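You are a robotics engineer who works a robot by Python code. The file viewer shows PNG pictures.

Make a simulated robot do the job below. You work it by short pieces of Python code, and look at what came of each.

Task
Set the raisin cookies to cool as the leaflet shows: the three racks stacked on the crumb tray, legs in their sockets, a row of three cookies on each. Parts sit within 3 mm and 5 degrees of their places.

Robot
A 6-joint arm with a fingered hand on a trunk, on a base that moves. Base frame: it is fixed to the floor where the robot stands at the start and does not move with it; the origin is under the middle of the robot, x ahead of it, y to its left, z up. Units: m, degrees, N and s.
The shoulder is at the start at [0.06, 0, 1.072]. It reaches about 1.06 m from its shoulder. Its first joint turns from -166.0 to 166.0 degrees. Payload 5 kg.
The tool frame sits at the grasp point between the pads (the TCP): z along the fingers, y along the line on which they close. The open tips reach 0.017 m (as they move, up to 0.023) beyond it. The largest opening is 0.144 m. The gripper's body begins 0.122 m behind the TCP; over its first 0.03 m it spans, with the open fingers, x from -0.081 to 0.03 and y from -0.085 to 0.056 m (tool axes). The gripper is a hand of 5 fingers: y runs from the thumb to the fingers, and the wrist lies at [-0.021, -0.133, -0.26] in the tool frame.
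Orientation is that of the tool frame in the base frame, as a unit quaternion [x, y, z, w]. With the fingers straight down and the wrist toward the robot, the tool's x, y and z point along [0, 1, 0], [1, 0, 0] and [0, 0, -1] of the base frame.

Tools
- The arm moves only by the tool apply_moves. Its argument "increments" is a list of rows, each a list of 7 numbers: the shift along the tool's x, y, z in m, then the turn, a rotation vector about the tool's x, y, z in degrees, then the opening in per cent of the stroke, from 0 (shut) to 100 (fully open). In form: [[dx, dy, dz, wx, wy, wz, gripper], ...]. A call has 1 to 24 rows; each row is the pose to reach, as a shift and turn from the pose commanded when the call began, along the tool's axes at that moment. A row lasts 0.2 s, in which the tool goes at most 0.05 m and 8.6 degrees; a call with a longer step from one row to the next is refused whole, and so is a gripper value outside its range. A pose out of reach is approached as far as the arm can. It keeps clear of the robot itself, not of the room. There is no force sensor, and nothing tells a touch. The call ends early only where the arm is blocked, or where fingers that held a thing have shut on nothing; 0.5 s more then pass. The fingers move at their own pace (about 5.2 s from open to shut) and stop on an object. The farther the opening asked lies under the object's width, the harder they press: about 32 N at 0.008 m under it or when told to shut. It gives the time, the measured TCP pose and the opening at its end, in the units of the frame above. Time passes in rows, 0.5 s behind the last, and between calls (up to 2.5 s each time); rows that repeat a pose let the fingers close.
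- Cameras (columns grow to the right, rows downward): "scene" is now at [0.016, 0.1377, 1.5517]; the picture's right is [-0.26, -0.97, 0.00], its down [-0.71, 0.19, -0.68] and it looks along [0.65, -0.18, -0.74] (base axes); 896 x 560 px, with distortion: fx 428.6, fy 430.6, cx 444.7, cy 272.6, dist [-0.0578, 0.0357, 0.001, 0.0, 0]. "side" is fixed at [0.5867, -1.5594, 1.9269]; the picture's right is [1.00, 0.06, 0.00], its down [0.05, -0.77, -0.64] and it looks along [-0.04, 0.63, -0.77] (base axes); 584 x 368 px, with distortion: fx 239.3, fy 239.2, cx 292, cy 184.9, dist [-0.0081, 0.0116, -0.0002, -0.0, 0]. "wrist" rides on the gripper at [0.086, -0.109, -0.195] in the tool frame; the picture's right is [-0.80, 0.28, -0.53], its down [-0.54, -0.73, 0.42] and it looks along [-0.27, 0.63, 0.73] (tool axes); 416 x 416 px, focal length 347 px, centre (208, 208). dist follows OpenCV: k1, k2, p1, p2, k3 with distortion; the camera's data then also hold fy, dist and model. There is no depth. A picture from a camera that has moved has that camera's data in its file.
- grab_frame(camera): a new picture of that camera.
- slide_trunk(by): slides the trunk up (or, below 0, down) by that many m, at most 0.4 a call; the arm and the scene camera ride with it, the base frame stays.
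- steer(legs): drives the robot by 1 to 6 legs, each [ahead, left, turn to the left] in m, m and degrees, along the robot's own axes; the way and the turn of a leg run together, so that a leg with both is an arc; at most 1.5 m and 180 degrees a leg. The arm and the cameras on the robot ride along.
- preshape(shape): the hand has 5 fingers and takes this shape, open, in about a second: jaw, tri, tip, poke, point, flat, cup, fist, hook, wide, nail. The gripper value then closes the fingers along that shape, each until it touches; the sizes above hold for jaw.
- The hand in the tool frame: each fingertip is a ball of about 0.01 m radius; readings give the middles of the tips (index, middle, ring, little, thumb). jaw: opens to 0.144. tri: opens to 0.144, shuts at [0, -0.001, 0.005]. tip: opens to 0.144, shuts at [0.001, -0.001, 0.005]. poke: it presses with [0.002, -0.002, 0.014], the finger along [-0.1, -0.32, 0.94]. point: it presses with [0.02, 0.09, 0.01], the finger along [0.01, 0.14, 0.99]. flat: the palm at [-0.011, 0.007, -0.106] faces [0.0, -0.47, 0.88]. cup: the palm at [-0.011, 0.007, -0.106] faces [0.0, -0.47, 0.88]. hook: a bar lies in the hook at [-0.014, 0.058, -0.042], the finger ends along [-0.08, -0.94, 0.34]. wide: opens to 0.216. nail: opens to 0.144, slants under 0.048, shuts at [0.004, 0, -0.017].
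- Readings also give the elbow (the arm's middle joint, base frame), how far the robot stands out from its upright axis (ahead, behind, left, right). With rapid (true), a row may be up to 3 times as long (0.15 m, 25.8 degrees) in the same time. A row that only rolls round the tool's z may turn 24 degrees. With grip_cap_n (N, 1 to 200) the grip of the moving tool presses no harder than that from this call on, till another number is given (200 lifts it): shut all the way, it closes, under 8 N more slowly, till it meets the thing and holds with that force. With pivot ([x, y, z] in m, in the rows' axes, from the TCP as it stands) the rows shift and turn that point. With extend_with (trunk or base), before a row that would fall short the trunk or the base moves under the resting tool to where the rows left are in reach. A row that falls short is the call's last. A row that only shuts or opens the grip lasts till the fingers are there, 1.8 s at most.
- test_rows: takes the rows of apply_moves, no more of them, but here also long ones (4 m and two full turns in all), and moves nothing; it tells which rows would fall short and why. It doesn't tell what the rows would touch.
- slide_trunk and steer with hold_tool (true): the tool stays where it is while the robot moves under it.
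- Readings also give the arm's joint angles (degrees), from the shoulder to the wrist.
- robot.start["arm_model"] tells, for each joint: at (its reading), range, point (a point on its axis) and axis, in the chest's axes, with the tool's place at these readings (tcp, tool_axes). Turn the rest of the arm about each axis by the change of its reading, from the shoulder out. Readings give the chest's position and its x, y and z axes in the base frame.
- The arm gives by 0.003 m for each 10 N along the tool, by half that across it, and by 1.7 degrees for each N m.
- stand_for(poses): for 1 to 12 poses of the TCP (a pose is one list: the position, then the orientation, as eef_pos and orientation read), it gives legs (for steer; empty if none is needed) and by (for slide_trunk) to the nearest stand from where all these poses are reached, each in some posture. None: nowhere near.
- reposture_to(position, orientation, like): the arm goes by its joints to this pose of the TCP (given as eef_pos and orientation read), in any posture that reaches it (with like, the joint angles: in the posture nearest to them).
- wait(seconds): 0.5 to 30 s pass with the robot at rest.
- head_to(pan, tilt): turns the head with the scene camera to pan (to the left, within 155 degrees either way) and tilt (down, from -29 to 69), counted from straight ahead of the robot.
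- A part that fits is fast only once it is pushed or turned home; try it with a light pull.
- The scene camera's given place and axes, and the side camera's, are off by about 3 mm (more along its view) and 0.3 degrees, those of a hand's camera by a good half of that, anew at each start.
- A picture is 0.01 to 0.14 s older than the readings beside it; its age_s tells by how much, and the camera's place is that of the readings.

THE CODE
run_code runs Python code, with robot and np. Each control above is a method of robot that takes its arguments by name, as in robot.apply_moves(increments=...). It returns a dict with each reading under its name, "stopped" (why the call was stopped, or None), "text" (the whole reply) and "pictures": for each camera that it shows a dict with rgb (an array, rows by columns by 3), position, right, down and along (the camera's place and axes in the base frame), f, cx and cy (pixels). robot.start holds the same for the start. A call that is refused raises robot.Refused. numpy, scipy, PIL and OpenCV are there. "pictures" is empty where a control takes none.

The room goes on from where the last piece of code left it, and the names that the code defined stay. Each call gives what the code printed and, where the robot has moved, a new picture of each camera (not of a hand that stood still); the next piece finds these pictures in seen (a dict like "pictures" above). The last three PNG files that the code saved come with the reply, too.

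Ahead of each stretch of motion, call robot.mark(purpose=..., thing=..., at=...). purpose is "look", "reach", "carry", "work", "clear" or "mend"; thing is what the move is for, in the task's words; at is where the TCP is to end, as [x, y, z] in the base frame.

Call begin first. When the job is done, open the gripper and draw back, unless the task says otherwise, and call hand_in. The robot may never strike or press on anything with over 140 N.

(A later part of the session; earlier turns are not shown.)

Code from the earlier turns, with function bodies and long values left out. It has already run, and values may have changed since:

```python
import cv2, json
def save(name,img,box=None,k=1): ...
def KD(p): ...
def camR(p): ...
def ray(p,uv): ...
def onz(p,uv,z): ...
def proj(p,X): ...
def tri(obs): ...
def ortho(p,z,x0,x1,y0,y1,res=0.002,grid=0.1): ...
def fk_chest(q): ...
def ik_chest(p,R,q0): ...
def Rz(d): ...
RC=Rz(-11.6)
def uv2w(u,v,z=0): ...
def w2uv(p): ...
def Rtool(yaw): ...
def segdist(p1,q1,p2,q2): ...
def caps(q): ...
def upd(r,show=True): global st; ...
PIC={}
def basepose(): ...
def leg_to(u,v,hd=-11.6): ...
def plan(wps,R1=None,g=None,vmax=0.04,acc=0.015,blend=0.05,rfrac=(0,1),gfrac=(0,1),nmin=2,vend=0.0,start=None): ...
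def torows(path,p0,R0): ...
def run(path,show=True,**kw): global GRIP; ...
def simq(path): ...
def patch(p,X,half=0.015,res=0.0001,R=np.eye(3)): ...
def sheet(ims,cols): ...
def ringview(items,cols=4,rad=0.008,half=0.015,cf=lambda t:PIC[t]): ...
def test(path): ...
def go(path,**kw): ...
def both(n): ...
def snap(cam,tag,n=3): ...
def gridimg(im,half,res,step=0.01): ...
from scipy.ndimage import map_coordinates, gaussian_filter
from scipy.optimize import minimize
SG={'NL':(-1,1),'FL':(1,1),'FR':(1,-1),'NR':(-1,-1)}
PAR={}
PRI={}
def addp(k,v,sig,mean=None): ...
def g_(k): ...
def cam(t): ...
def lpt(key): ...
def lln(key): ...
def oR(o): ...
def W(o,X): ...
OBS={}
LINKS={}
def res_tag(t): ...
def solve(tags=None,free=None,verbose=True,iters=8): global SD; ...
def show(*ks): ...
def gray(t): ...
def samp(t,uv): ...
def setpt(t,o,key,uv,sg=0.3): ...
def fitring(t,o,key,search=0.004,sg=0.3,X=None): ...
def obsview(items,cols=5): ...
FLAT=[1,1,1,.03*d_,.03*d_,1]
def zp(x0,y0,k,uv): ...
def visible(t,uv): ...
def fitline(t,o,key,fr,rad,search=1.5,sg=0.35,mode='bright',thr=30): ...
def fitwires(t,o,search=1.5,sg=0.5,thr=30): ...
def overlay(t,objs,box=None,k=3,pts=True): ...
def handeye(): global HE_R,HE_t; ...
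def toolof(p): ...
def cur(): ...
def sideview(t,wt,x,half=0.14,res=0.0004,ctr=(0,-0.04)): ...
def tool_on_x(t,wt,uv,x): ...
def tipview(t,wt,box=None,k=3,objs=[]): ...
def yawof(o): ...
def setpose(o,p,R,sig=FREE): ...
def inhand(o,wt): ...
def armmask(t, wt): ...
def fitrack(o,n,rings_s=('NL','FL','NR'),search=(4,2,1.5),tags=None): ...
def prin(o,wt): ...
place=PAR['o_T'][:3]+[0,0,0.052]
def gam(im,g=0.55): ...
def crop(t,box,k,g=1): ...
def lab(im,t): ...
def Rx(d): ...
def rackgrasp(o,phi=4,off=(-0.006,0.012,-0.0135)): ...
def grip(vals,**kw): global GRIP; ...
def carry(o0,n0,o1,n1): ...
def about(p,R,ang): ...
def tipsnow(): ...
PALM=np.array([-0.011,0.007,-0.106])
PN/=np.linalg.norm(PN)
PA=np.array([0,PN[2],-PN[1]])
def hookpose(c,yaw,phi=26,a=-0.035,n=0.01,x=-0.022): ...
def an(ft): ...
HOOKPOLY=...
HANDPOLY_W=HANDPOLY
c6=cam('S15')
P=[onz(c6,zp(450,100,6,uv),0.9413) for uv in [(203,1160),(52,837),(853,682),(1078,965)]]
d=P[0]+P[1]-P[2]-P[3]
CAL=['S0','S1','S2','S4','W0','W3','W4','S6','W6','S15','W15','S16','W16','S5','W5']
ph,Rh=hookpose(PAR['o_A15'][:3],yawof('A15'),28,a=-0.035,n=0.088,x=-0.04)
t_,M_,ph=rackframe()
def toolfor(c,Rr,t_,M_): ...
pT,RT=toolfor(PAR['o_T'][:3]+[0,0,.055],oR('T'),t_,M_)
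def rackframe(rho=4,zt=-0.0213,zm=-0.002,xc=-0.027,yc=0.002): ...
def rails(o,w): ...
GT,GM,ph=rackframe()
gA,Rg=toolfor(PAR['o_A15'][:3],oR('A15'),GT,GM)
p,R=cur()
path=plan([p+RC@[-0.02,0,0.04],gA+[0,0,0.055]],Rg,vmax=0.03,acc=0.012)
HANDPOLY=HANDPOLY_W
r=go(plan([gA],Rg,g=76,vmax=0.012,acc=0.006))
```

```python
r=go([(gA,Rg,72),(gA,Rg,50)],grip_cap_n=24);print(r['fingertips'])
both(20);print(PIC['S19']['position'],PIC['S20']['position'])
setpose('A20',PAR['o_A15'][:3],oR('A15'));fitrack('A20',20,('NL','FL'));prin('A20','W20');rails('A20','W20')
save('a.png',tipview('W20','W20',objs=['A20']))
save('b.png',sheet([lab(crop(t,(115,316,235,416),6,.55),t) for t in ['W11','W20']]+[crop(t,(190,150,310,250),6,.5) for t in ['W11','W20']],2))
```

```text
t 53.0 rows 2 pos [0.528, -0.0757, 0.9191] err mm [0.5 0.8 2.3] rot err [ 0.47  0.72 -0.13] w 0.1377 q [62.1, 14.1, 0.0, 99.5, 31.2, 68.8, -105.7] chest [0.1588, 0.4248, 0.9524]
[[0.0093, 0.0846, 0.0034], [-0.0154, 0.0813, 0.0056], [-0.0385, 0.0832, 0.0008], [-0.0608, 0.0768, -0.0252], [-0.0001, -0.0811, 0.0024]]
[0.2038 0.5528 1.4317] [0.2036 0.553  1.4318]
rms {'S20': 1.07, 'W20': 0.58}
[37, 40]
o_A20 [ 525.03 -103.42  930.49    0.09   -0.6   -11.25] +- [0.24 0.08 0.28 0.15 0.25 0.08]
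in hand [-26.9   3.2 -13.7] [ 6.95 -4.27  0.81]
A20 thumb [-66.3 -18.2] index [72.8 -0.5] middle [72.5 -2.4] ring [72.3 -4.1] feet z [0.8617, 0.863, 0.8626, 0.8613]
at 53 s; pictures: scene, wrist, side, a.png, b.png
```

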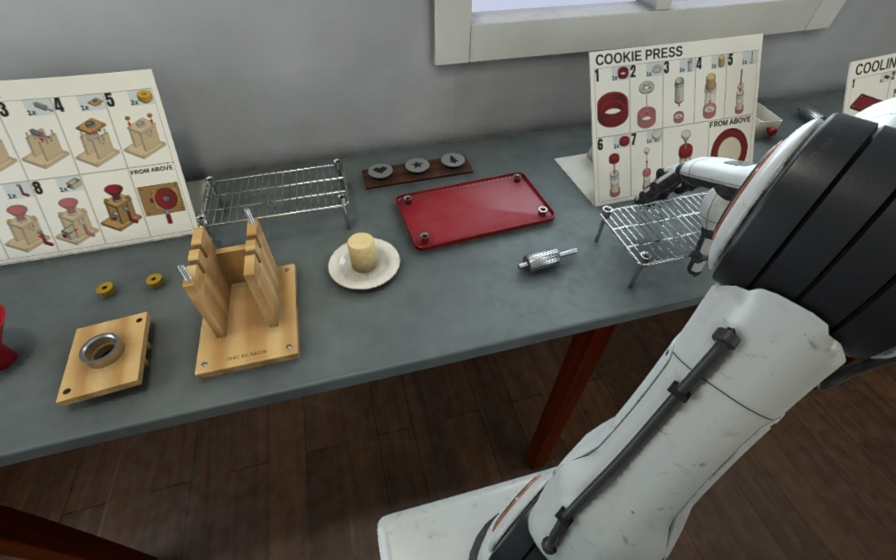

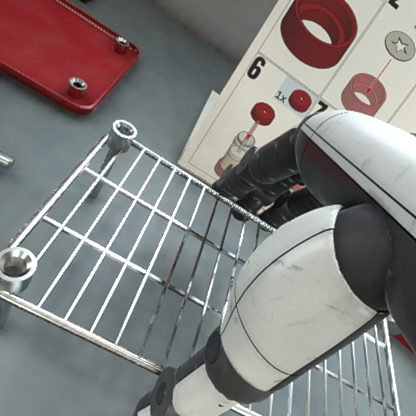

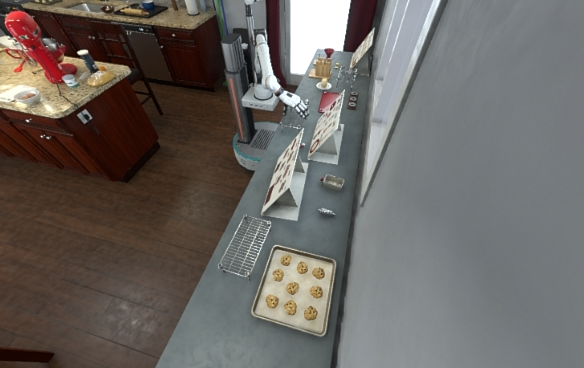

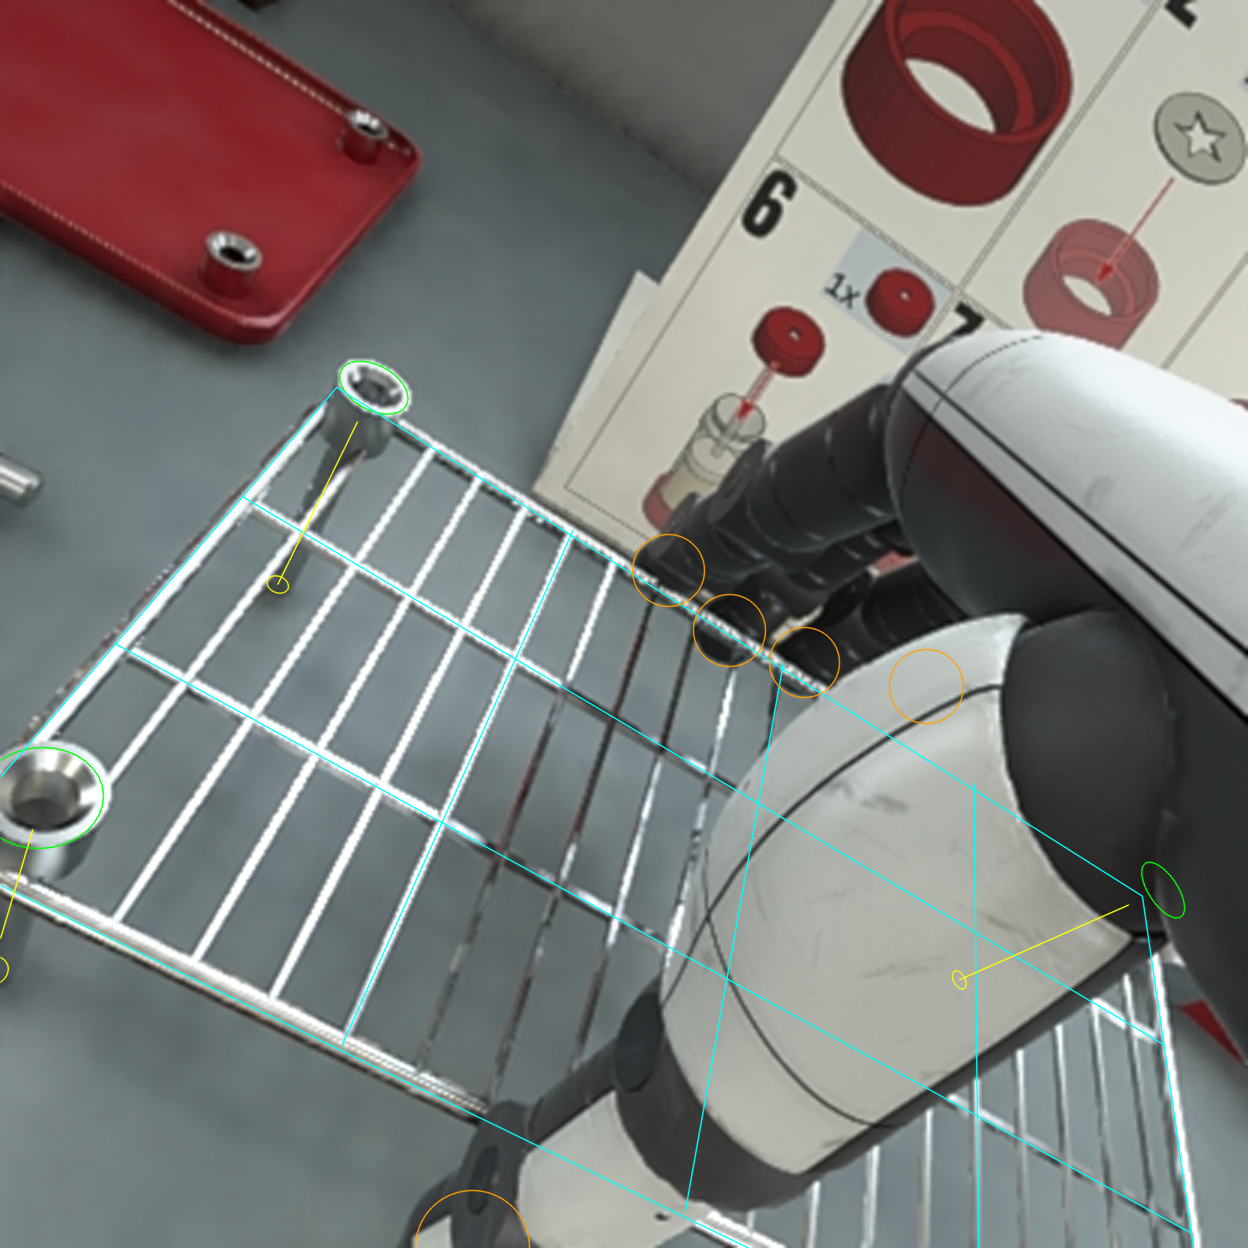

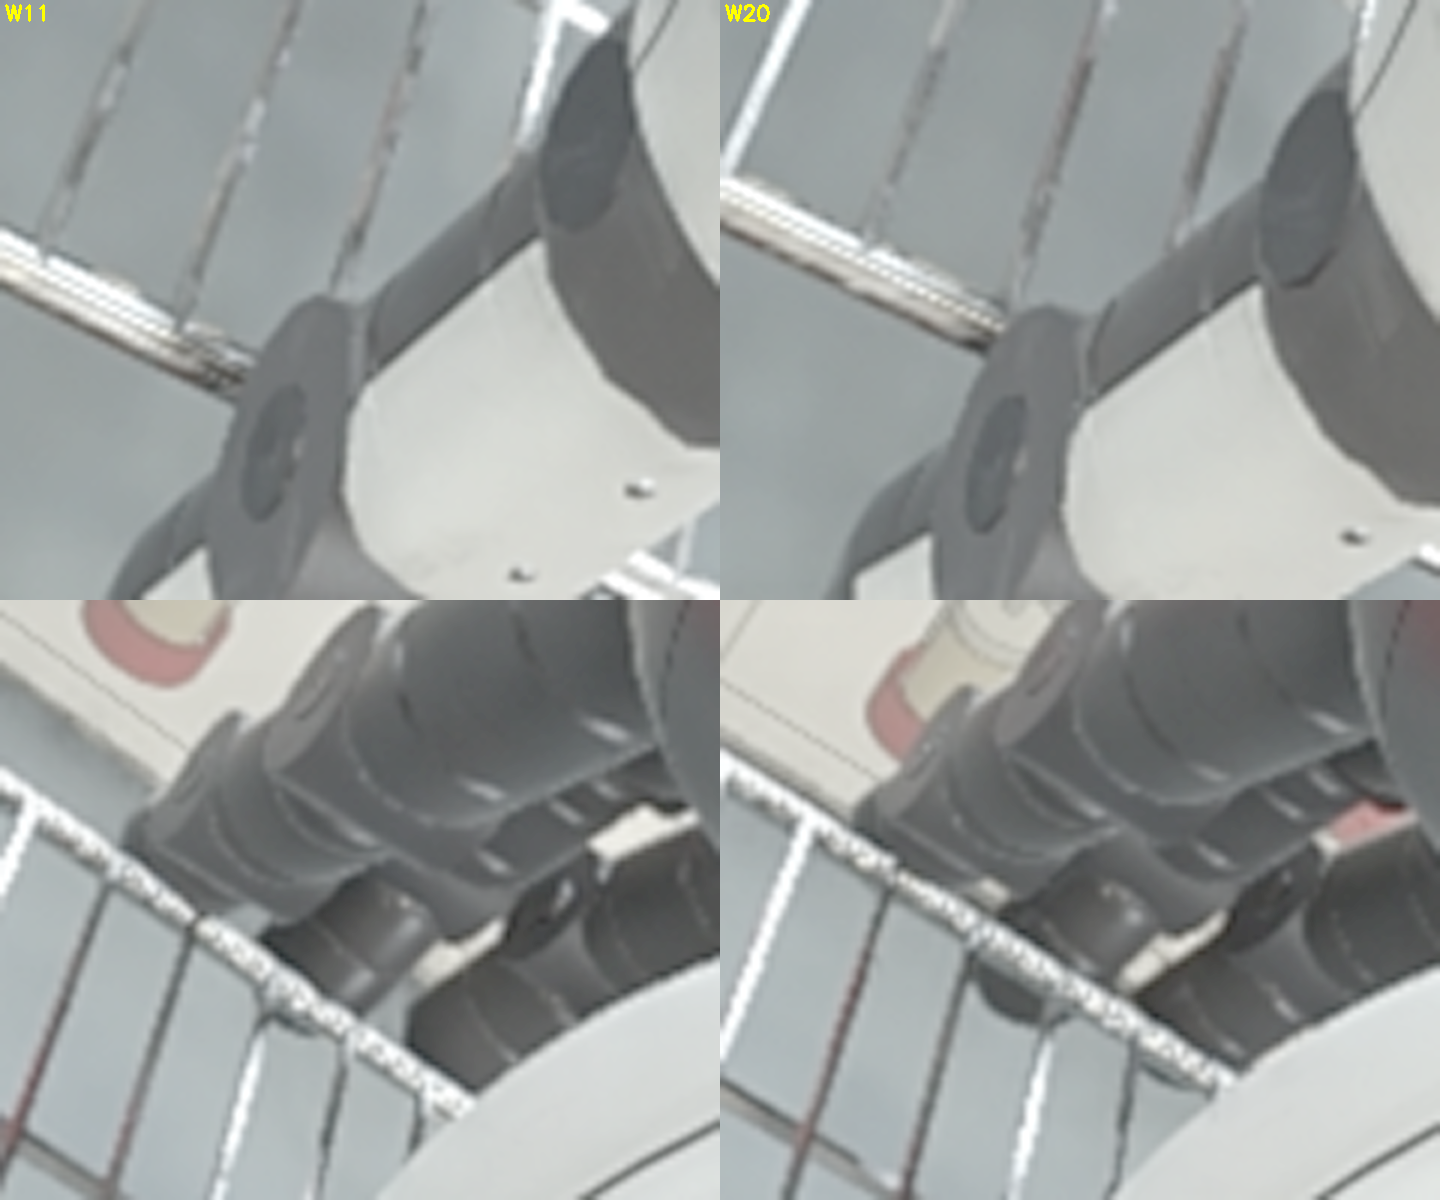

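```python
robot.mark(purpose='carry',thing='first rack',at=place.tolist())
p,R=cur()
r=go(plan([p+[0,0,0.010]],R,vmax=0.004,acc=0.006));print(r['fingertips'])
both(21)
def fitrack(o,n,rings_s=('NL','FL'),search=(4,2,1.5),tags=None,rings_w=('FL','NL'),sgS=0.5):
    S,Wt='S%s'%n,'W%s'%n;armmask(S,Wt);tags=tags or [S,Wt]
    for sr in search:
        cnt=[fitwires(t,o,sr if t[0]=='W' else min(sr,2)) for t in tags]
        if Wt in tags:
            for k in rings_w: fitring(Wt,o,('ring',k),0.001*sr,0.5)
        if sr<3 and S in tags:
            for k in rings_s: fitring(S,o,('ring',k),0.003)
        solve(tags,['o_'+o],verbose=(sr==search[-1]))
    print(cnt);show('o_'+o)
fitrack('A20',20);prin('A20','W20');rails('A20','W20')
carry('A20',20,'A21',21)
save('a.png',tipview('W21','W21',objs=['A21']))
fitrack('A21',21);prin('A21','W21');rails('A21','W21');print(PIC['S21']['position'])
save('b.png',tipview('S21','W21',(570,150,750,310),6,objs=['A21']))
```

```text
t 54.3 rows 4 pos [0.5288, -0.0754, 0.9262] err mm [-0.1 -0.7 -2.7] rot err [-0.2  -0.37  0.05] w 0.1385 q [62.1, 13.7, 0.0, 99.1, 31.2, 69.4, -105.6] chest [0.159, 0.4245, 0.9523]
[[0.0078, 0.0836, 0.0028], [-0.0164, 0.0809, 0.0061], [-0.0396, 0.0826, -0.0005], [-0.0608, 0.0768, -0.0252], [-0.0003, -0.0823, 0.0025]]
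rms {'S20': 1.1, 'W20': 0.91}
[36, 45]
o_A20 [ 525.45 -103.53  930.6    -0.01   -0.27  -11.23] +- [0.22 0.08 0.26 0.14 0.2  0.07]
in hand [-26.9   3.6 -13.8] [ 7.28 -4.38  0.8 ]
A20 thumb [-65.8 -18.6] index [73.1 -0.1] middle [72.9 -2. ] ring [72.7 -3.8] feet z [0.862, 0.8625, 0.8626, 0.862]
rms {'S21': 0.71, 'W21': 1.26}
[31, 44]
o_A21 [ 524.73 -104.19  937.29   -0.79   -1.49  -11.18] +- [0.23 0.08 0.28 0.15 0.21 0.07]
in hand [-27.1   3.  -13.2] [ 6.47 -5.03  0.73]
A21 thumb [-66.6 -16.7] index [72.6 -0. ] middle [72.4 -2.2] ring [72.2 -4.3] feet z [0.8657, 0.8688, 0.8723, 0.8692]
[0.2039 0.5526 1.4317]
at 54 s; pictures: scene, wrist, side, a.png, b.png
```

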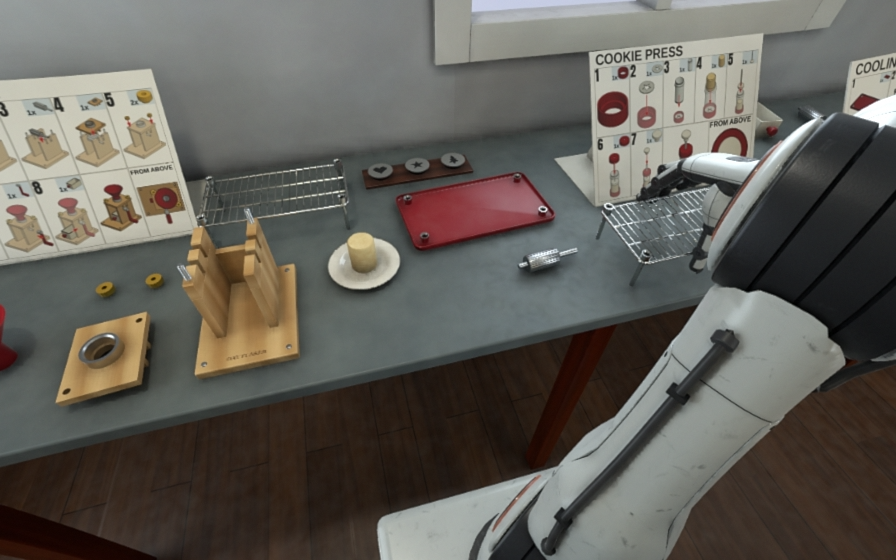

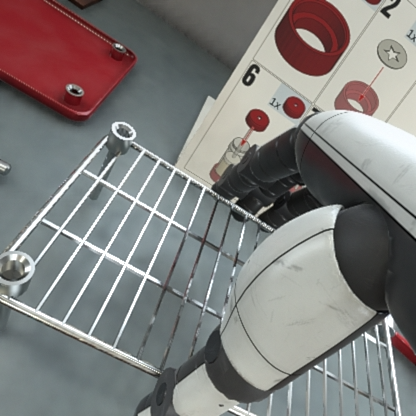

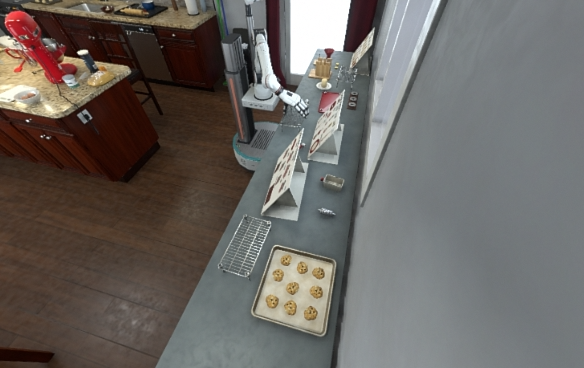

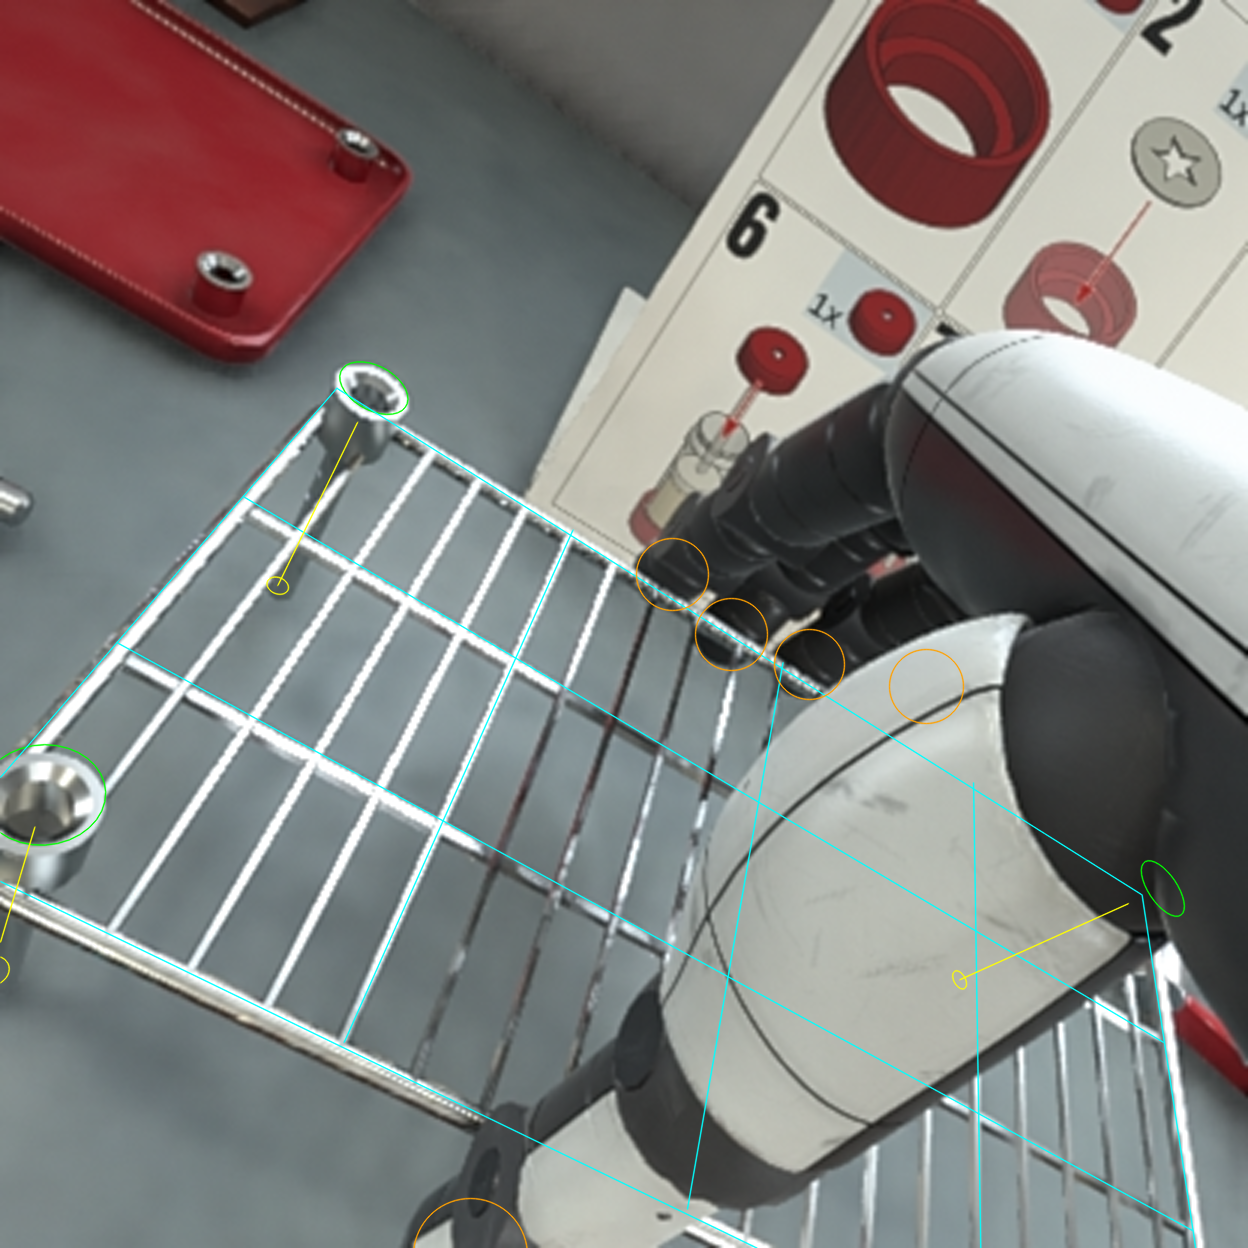

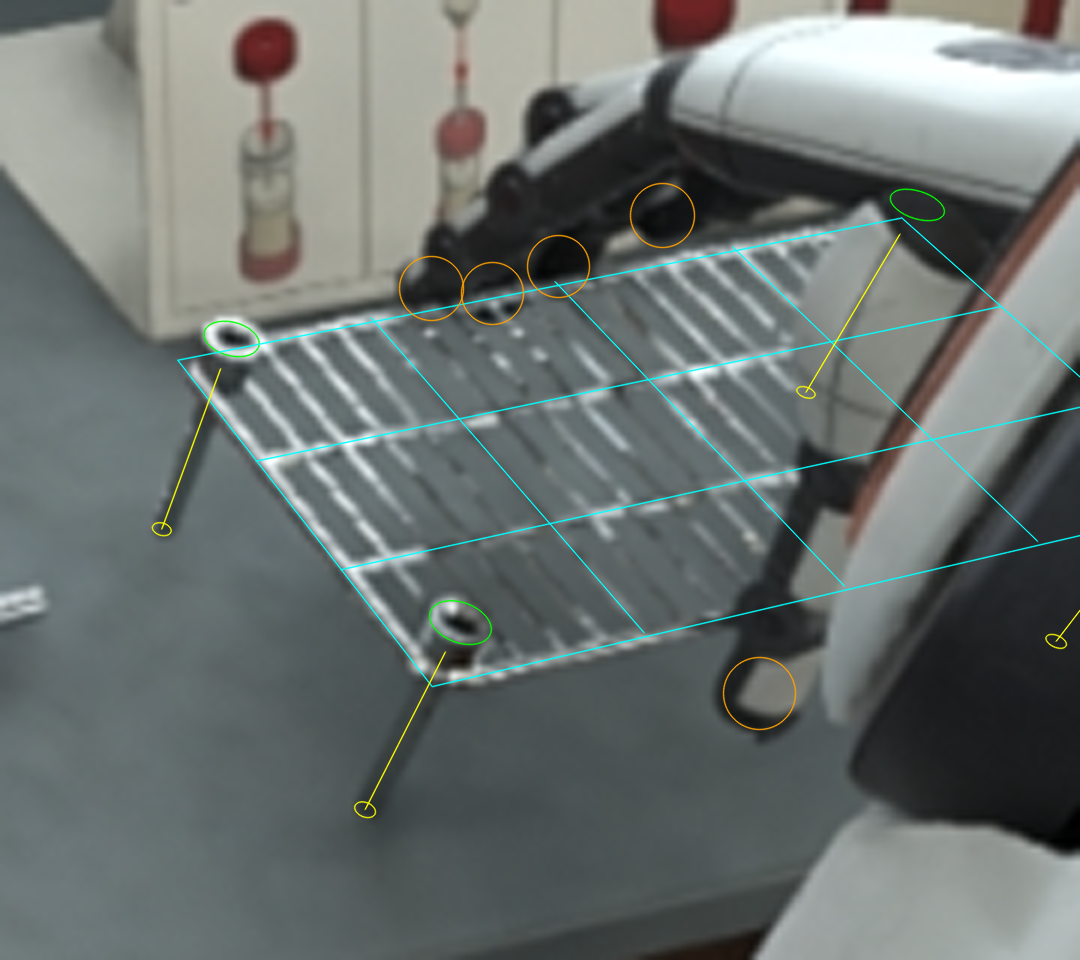

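```python
p,R=cur()
r=go(plan([p+RC@[0.02,0.02,0.042]],R,vmax=0.015,acc=0.008));print(r['fingertips'])
both(22);carry('A21',21,'A22',22)
save('a.png',tipview('W22','W22',objs=['A22']))
fitrack('A22',22);prin('A22','W22');rails('A22','W22')
```

```text
t 55.7 rows 6 pos [0.5515, -0.0584, 0.9675] err mm [-0.6  1.6 -0.9] rot err [-0.05 -0.03  0.02] w 0.139 q [59.1, 10.3, 0.0, 97.4, 28.4, 70.7, -99.5] chest [0.1591, 0.4246, 0.9523]
[[0.0087, 0.0824, 0.0035], [-0.0164, 0.0809, 0.0061], [-0.0389, 0.0808, -0.0003], [-0.0608, 0.0768, -0.0252], [-0.0013, -0.0821, 0.0024]]
rms {'S22': 3.44, 'W22': 1.91}
[10, 32]
o_A22 [554.36 -87.77 973.76  -2.66  -2.02 -12.21] +- [0.4  0.1  0.4  0.25 0.32 0.09]
in hand [-27.    8.9  -7.6] [ 5.98 -6.96  1.68]
A22 thumb [-60.3  -9.7] index [79.2  6.3] middle [78.6  3.2] ring [78.1  0.4] feet z [0.8975, 0.9018, 0.9136, 0.9093]
at 56 s; pictures: scene, wrist, side, a.png
```

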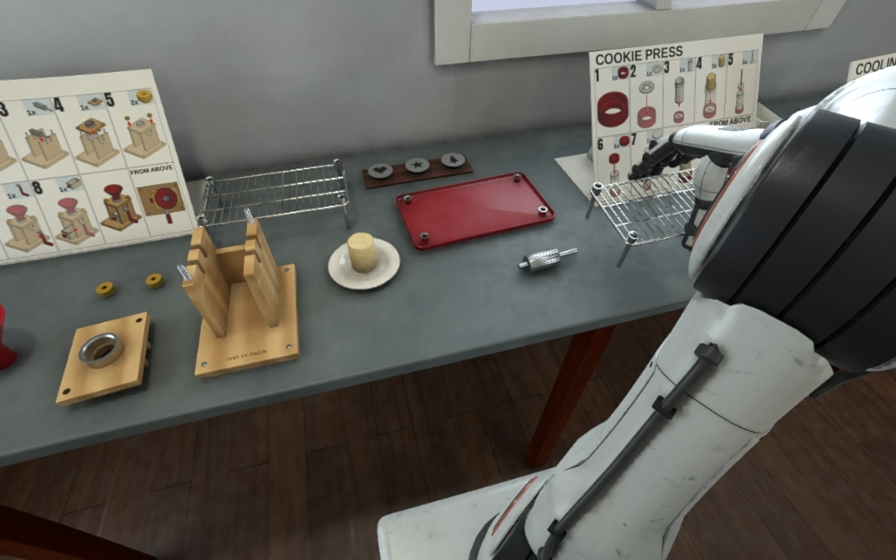

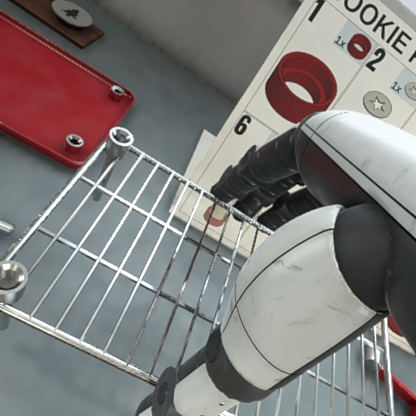

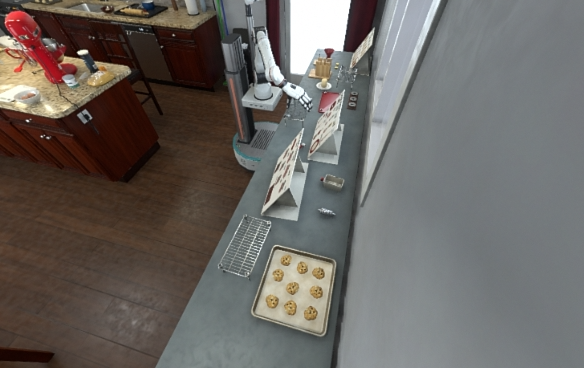

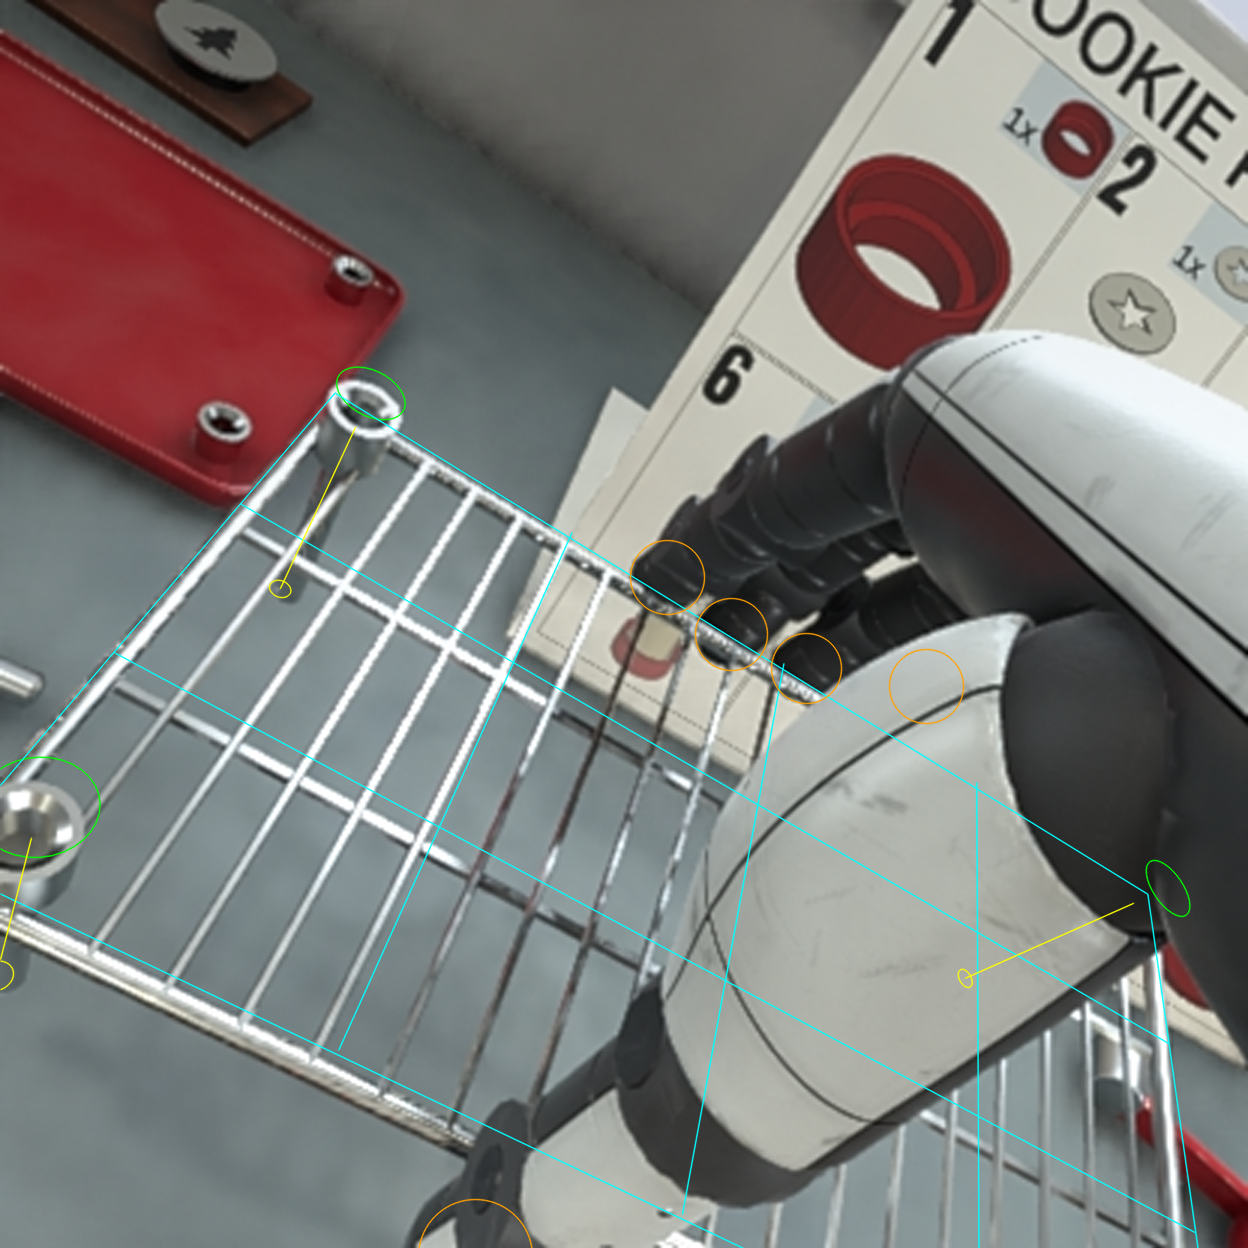

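```python
def ridge(t):
    p=PIC[t]
    if 'rd' not in p:
        g=gray(t).astype(np.float32);k=cv2.getStructuringElement(cv2.MORPH_ELLIPSE,(9,9) if p['cam']=='wrist' else (5,5))
        p['rd']=np.tanh(cv2.morphologyEx(g,cv2.MORPH_TOPHAT,k)/40.)
    return p['rd']
def coarse(o,tags,sigs=(3,2,1)):
    an_=np.linspace(0,2*np.pi,40,endpoint=False);C=np.stack([np.cos(an_),np.sin(an_),0*an_],1)*.0072
    L=[np.linspace(*lln(('w',i)),14)[1:-1] for i in range(-9,10)]+[np.linspace(*lln((k,i)),70 if k!='E' else 24) for k in 'lRE' for i in(-1,1)]+[lpt(('ring',n))+C for n in SG];L=np.vstack(L)
    cs={t:cam(t) for t in tags};vis={t:visible(t,proj(cs[t],W(o,L))) for t in tags};x0=PAR['o_'+o].copy();sc=np.array([.001]*3+[.01]*3)*(PRI['o_'+o][1]>0.01)
    x=np.zeros(6)
    for sg in sigs:
        im={t:gaussian_filter(ridge(t),sg if t[0]=='W' else max(.6,sg/2.2)) for t in tags}
        def f(x):
            PAR['o_'+o]=x0+x*sc;P=W(o,L);v=0
            for t in tags: uv=proj(cs[t],P[vis[t]]);v-=map_coordinates(im[t],[uv[:,1],uv[:,0]],order=1,mode='nearest').sum()
            return v
        x=minimize(f,x,method='BFGS',options=dict(eps=1e-2,maxiter=60)).x;f(x)
    PRI['o_'+o]=(PAR['o_'+o].copy(),PRI['o_'+o][1])
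def fitrail(t,o,key,fr,search=2.0,sg=0.5):
    # centre between the two outline edges
    c=cam(t);e=W(o,lln(key));fr=np.array(fr);P=e[0]+(e[1]-e[0])*fr[:,None];uv=proj(c,P);d=proj(c,P+(e[1]-e[0])*.01)-uv;d/=np.linalg.norm(d,axis=1)[:,None];nn=d[:,::-1]*[1,-1];out=[]
    rad=0.003 if key[0]=='leg' else 0.002
    for i in np.where(visible(t,uv))[0]:
        b=np.cross(P[i]-c['position'],e[1]-e[0]);b/=np.linalg.norm(b);hw=abs((proj(c,P[i]+b*rad)[0]-uv[i])@nn[i])+0.2
        s_=np.arange(-search-hw-2,search+hw+2.01,0.1);pr=np.log(30+samp(t,uv[i]+s_[:,None,None]*nn[i]+np.linspace(-3,3,7)[None,:,None]*d[i])).mean(1)
        G=np.abs(np.gradient(gaussian_filter(pr,4),0.1));cand=np.arange(-search,search+.01,0.05);sc=np.sqrt(np.interp(cand-hw,s_,G))+np.sqrt(np.interp(cand+hw,s_,G));j=sc.argmax()
        if 0<j<len(cand)-1: out.append(np.r_[uv[i]+cand[j]*nn[i],fr[i]])
    OBS.setdefault(t,{}).pop((o,key),None)
    if out: OBS[t][(o,key)]=('ln',np.array(out),sg)
    return len(out)
def fitrack(o,n,rings_s=('NL','FL'),search=(2,1.5),tags=None,rings_w=('FL',),docoarse=True):
    S,Wt='S%s'%n,'W%s'%n;armmask(S,Wt);tags=tags or [S,Wt]
    for t in tags:
        for k in [k for k in OBS.get(t,{}) if k[0]==o]: del OBS[t][k]
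    if docoarse: coarse(o,tags)
    for sr in search:
        cnt=[fitwires(t,o,sr,sg=0.5 if t[0]=='S' else 0.7) for t in tags]
        if Wt in tags:
            for k in rings_w: fitring(Wt,o,('ring',k),0.002,0.4)
            for key in [('R',1),('R',-1)]: fitrail(Wt,o,key,(np.arange(1,18)+.5)/20)
            for key in [('E',1),('E',-1)]: fitrail(Wt,o,key,[.2,.27,.42,.5,.58,.74,.82])
        if S in tags:
            for k in rings_s: fitring(S,o,('ring',k),0.003);fitline(S,o,('leg',k),[.45,.55,.65,.75,.85,.93],0.003,1.5,0.3,'dark',8)
        solve(tags,['o_'+o],verbose=(sr==search[-1]))
    print(cnt);show('o_'+o)
carry('A21',21,'A22',22)
for n in (20,21,22): o='A%d'%n;fitrack(o,n);prin(o,'W%d'%n);rails(o,'W%d'%n)
for n in (11,12,13,14): o='A%d'%n;fitrack(o,n,('NL','FL','NR'));prin(o,'W%d'%n);rails(o,'W%d'%n)
save('a.png',overlay('W22',['A22']));save('b.png',tipview('S22','W22',(560,130,740,290),6,objs=['A22']))
save('c.png',sheet([lab(crop(t,(115,316,235,416),4,.55),t) for t in ['W20','W21','W22']]+[crop(t,(190,150,310,250),4,.5) for t in ['W20','W21','W22']],3))
```

```text
rms {'S20': 1.19, 'W20': 0.57}
[36, 45]
o_A20 [ 524.78 -103.42  931.64   -0.22    0.3   -11.27] +- [0.16 0.07 0.23 0.13 0.13 0.08]
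in hand [-26.8   3.1 -14.9] [ 7.85 -4.58  0.85]
A20 thumb [-66.3 -20.4] index [72.5 -0.4] middle [72.3 -2.4] ring [72.  -4.3] feet z [0.8631, 0.8625, 0.8635, 0.8641]
rms {'S21': 0.75, 'W21': 0.46}
[32, 44]
o_A21 [ 524.   -104.03  938.08   -0.9    -0.98  -11.3 ] +- [0.16 0.07 0.23 0.14 0.12 0.08]
in hand [-27.    2.4 -14.1] [ 6.98 -5.14  0.86]
A21 thumb [-67.1 -18.2] index [72.  -0.2] middle [71.7 -2.5] ring [71.5 -4.6] feet z [0.8668, 0.8688, 0.8728, 0.8707]
rms {'S22': 0.48, 'W22': 0.47}
[28, 42]
o_A22 [546.42 -86.17 972.43  -2.06  -4.46 -12.05] +- [0.16 0.08 0.25 0.15 0.14 0.08]
in hand [-26.9   0.7  -7.4] [ 3.52 -6.37  1.5 ]
A22 thumb [-68.7  -6.8] index [71.3  3.1] middle [70.7  0.3] ring [70.2 -2.3] feet z [0.8951, 0.9046, 0.9136, 0.9041]
rms {'S11': 0.91, 'W11': 0.56}
[62, 53]
o_A11 [514.89 -98.91 930.64   0.03   0.38  -9.99] +- [0.15 0.07 0.18 0.1  0.14 0.07]
in hand [-6.7  0.9 -6.6] [ 5.72 -0.16  0.65]
A11 thumb [-68.8 -11.6] index [70.6  2.4] middle [70.3  2.3] ring [70.   2.3] feet z [0.8628, 0.862, 0.8619, 0.8627]
rms {'S12': 0.44, 'W12': 0.38}
[67, 52]
o_A12 [ 515.41 -101.05  932.4    -0.84    0.39  -10.24] +- [0.15 0.07 0.18 0.1  0.13 0.07]
in hand [-6.8  0.8 -6.2] [ 6.16 -1.21  0.88]
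A12 thumb [-68.9 -11.6] index [70.5  3.6] middle [70.1  3.1] ring [69.8  2.6] feet z [0.8627, 0.8618, 0.8655, 0.8663]
rms {'S13': 0.32, 'W13': 0.42}
[70, 49]
o_A13 [ 515.84 -100.88  940.38   -5.17   -0.03  -10.33] +- [0.15 0.07 0.19 0.1  0.13 0.07]
in hand [-6.8  1.  -3.4] [ 5.79 -5.4   0.79]
A13 thumb [-68.8  -7.9] index [70.5  7.2] middle [70.3  4.8] ring [70.1  2.7] feet z [0.8609, 0.861, 0.8837, 0.8837]
rms {'S14': 0.28, 'W14': 0.33}
[70, 50]
o_A14 [ 515.87 -100.97  940.25   -5.12    0.01  -10.34] +- [0.15 0.07 0.19 0.1  0.13 0.07]
in hand [-6.8  0.9 -3.1] [ 5.78 -5.38  0.8 ]
A14 thumb [-68.9  -7.6] index [70.5  7.5] middle [70.3  5.1] ring [70.1  2.9] feet z [0.8609, 0.8609, 0.8835, 0.8835]
at 56 s; pictures: a.png, b.png, c.png
```

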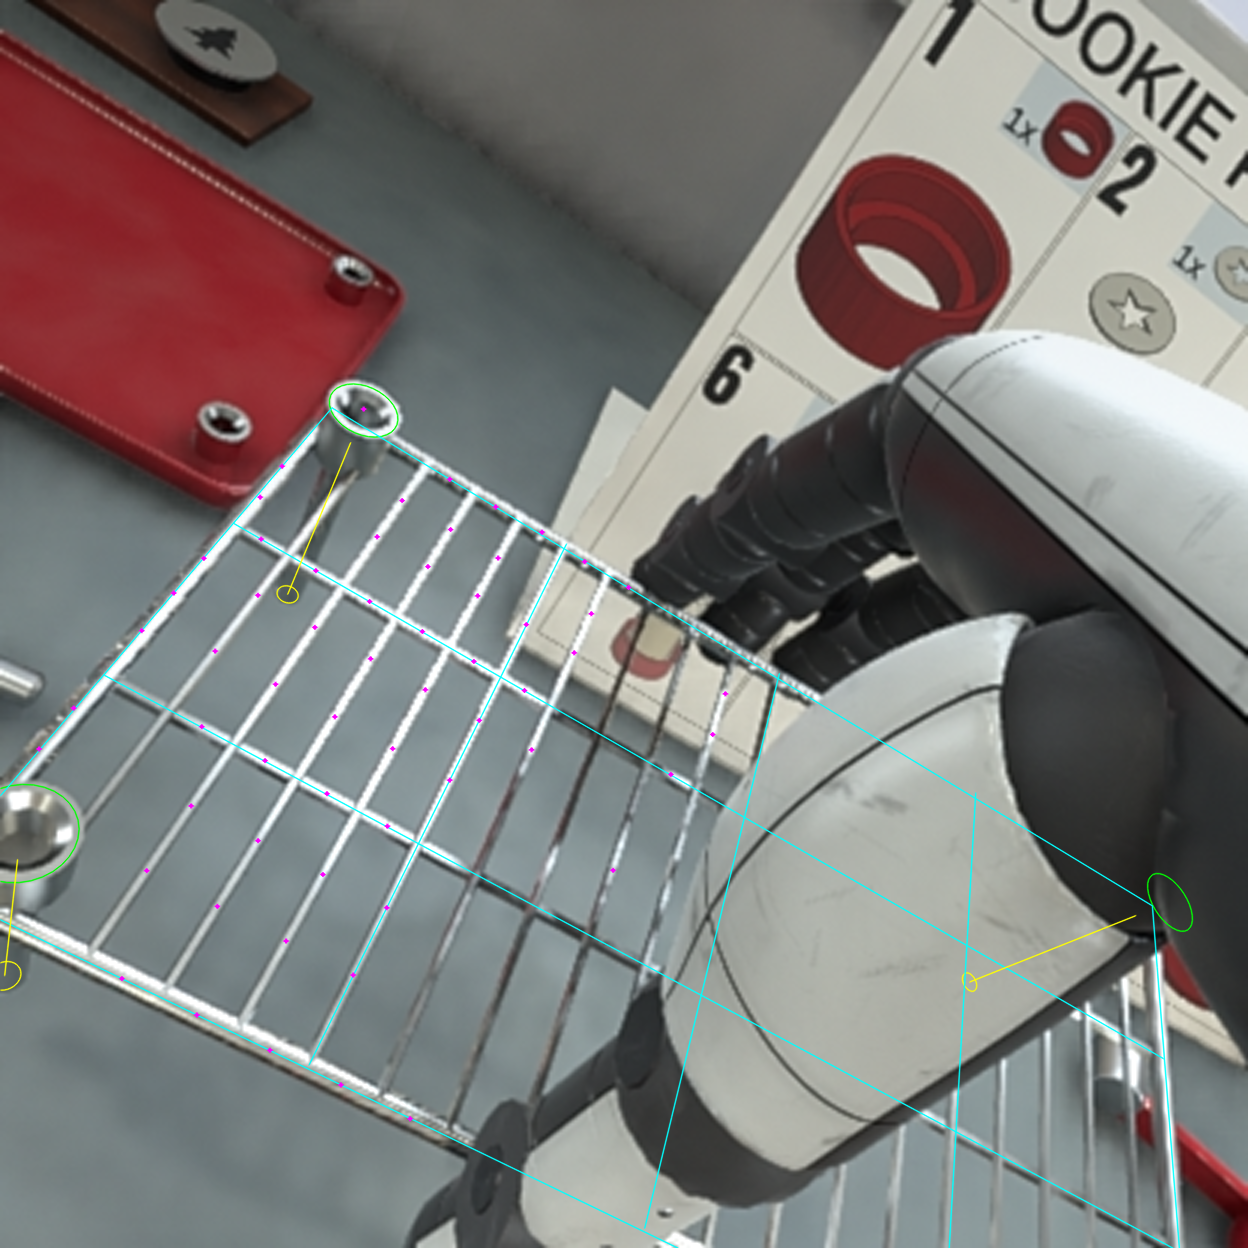

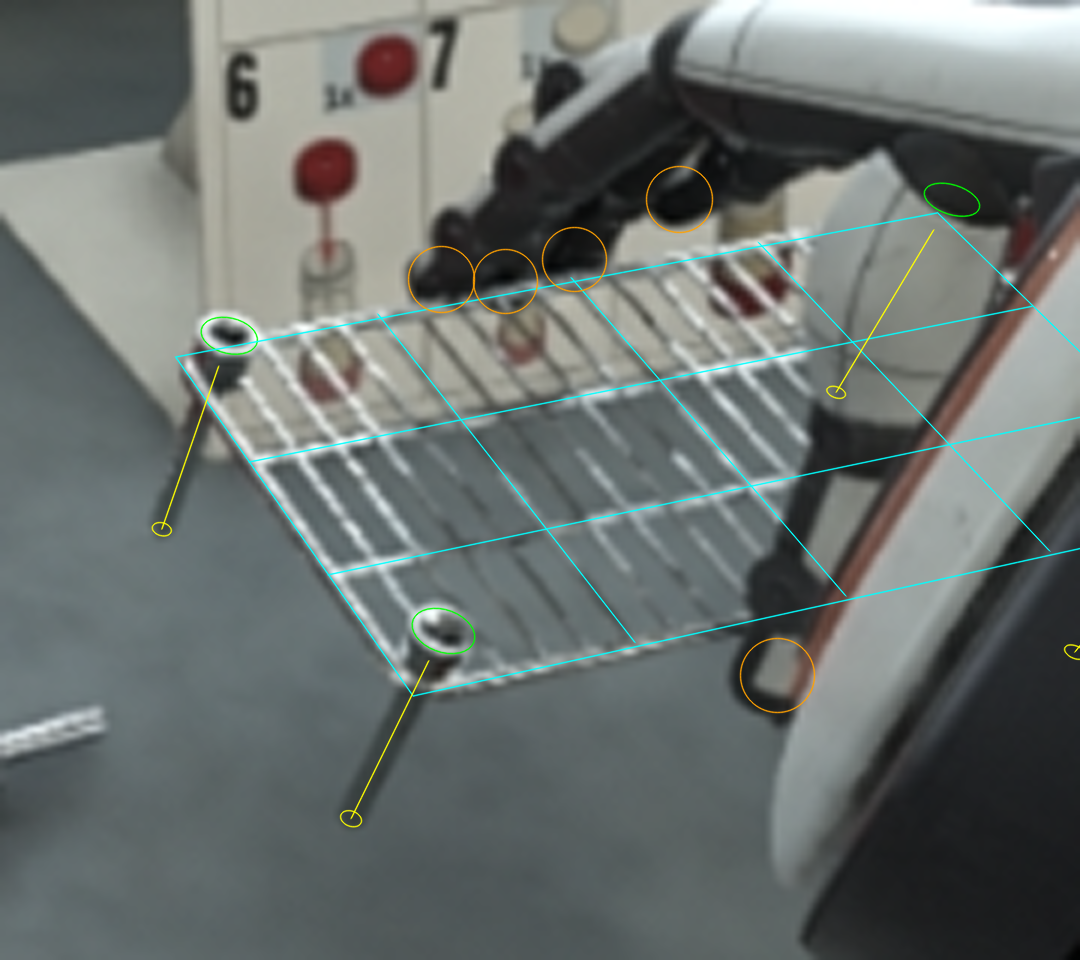

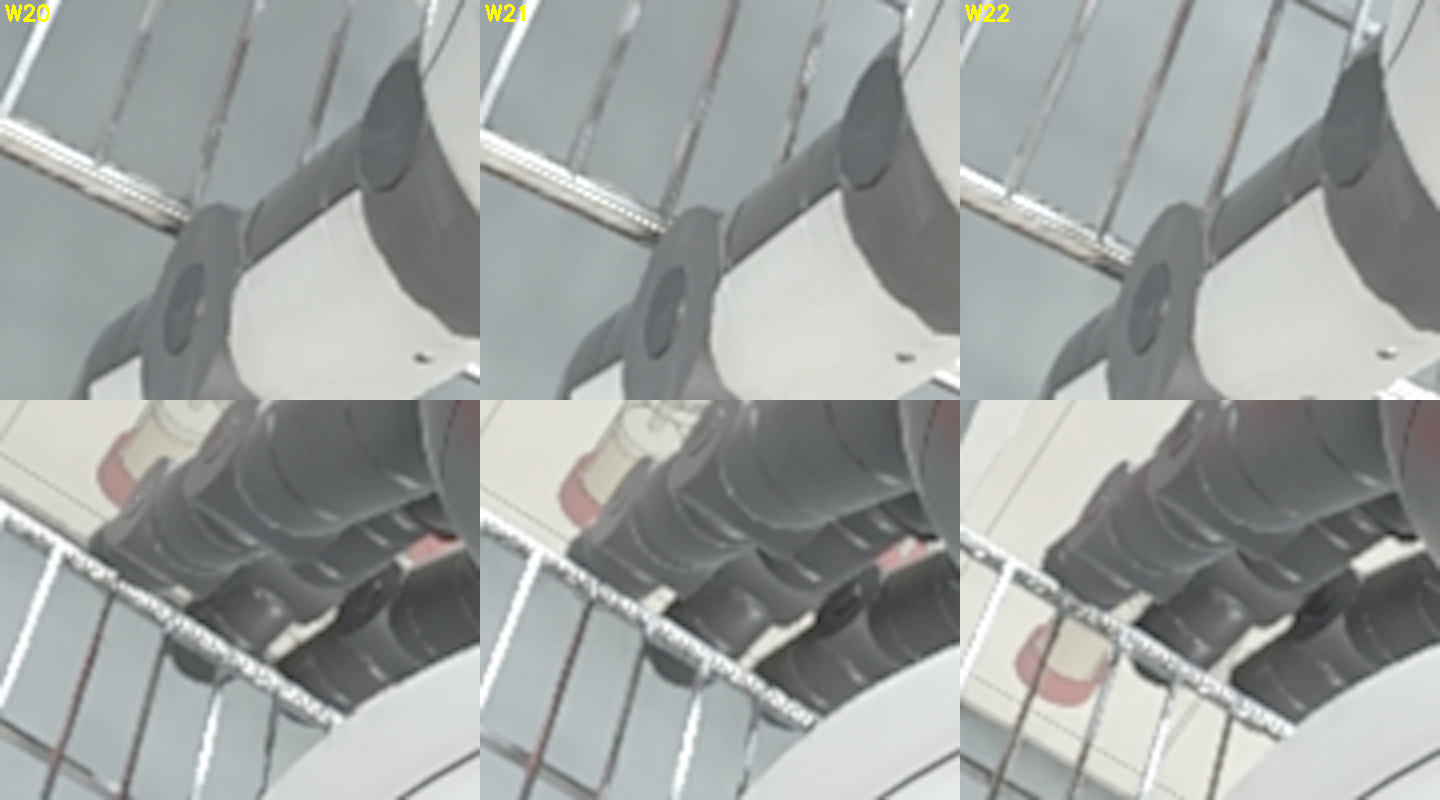

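```python
p,R=cur()
r=go(plan([p+RC@[0.003,0.012,0.0]],R,vmax=0.015,acc=0.02));print(r['fingertips'])
both(23);carry('A22',22,'A23',23)
save('a.png',tipview('W23','W23',objs=['A23']))
fitrack('A23',23);prin('A23','W23');rails('A23','W23')
```

```text
t 56.5 rows 2 pos [0.5556, -0.0482, 0.967] err mm [-1.2 -0.   0.8] rot err [ 0.06  0.03 -0.06] w 0.1386 q [58.2, 8.9, 0.0, 99.2, 28.9, 69.6, -98.7] chest [0.1591, 0.4247, 0.9523]
[[0.0087, 0.0824, 0.0035], [-0.0158, 0.0809, 0.0056], [-0.0388, 0.0799, 0.0013], [-0.0608, 0.0768, -0.0252], [-0.0013, -0.0821, 0.0024]]
rms {'S23': 0.52, 'W23': 0.32}
[25, 42]
o_A23 [550.76 -74.94 972.59  -1.59  -4.73 -12.  ] +- [0.16 0.08 0.28 0.17 0.14 0.08]
in hand [-26.9   0.8  -6.7] [ 3.21 -5.94  1.39]
A23 thumb [-68.7  -5.9] index [71.4  3.1] middle [70.8  0.5] ring [70.3 -2. ] feet z [0.896, 0.9061, 0.9131, 0.903]
at 57 s; pictures: scene, wrist, side, a.png
```

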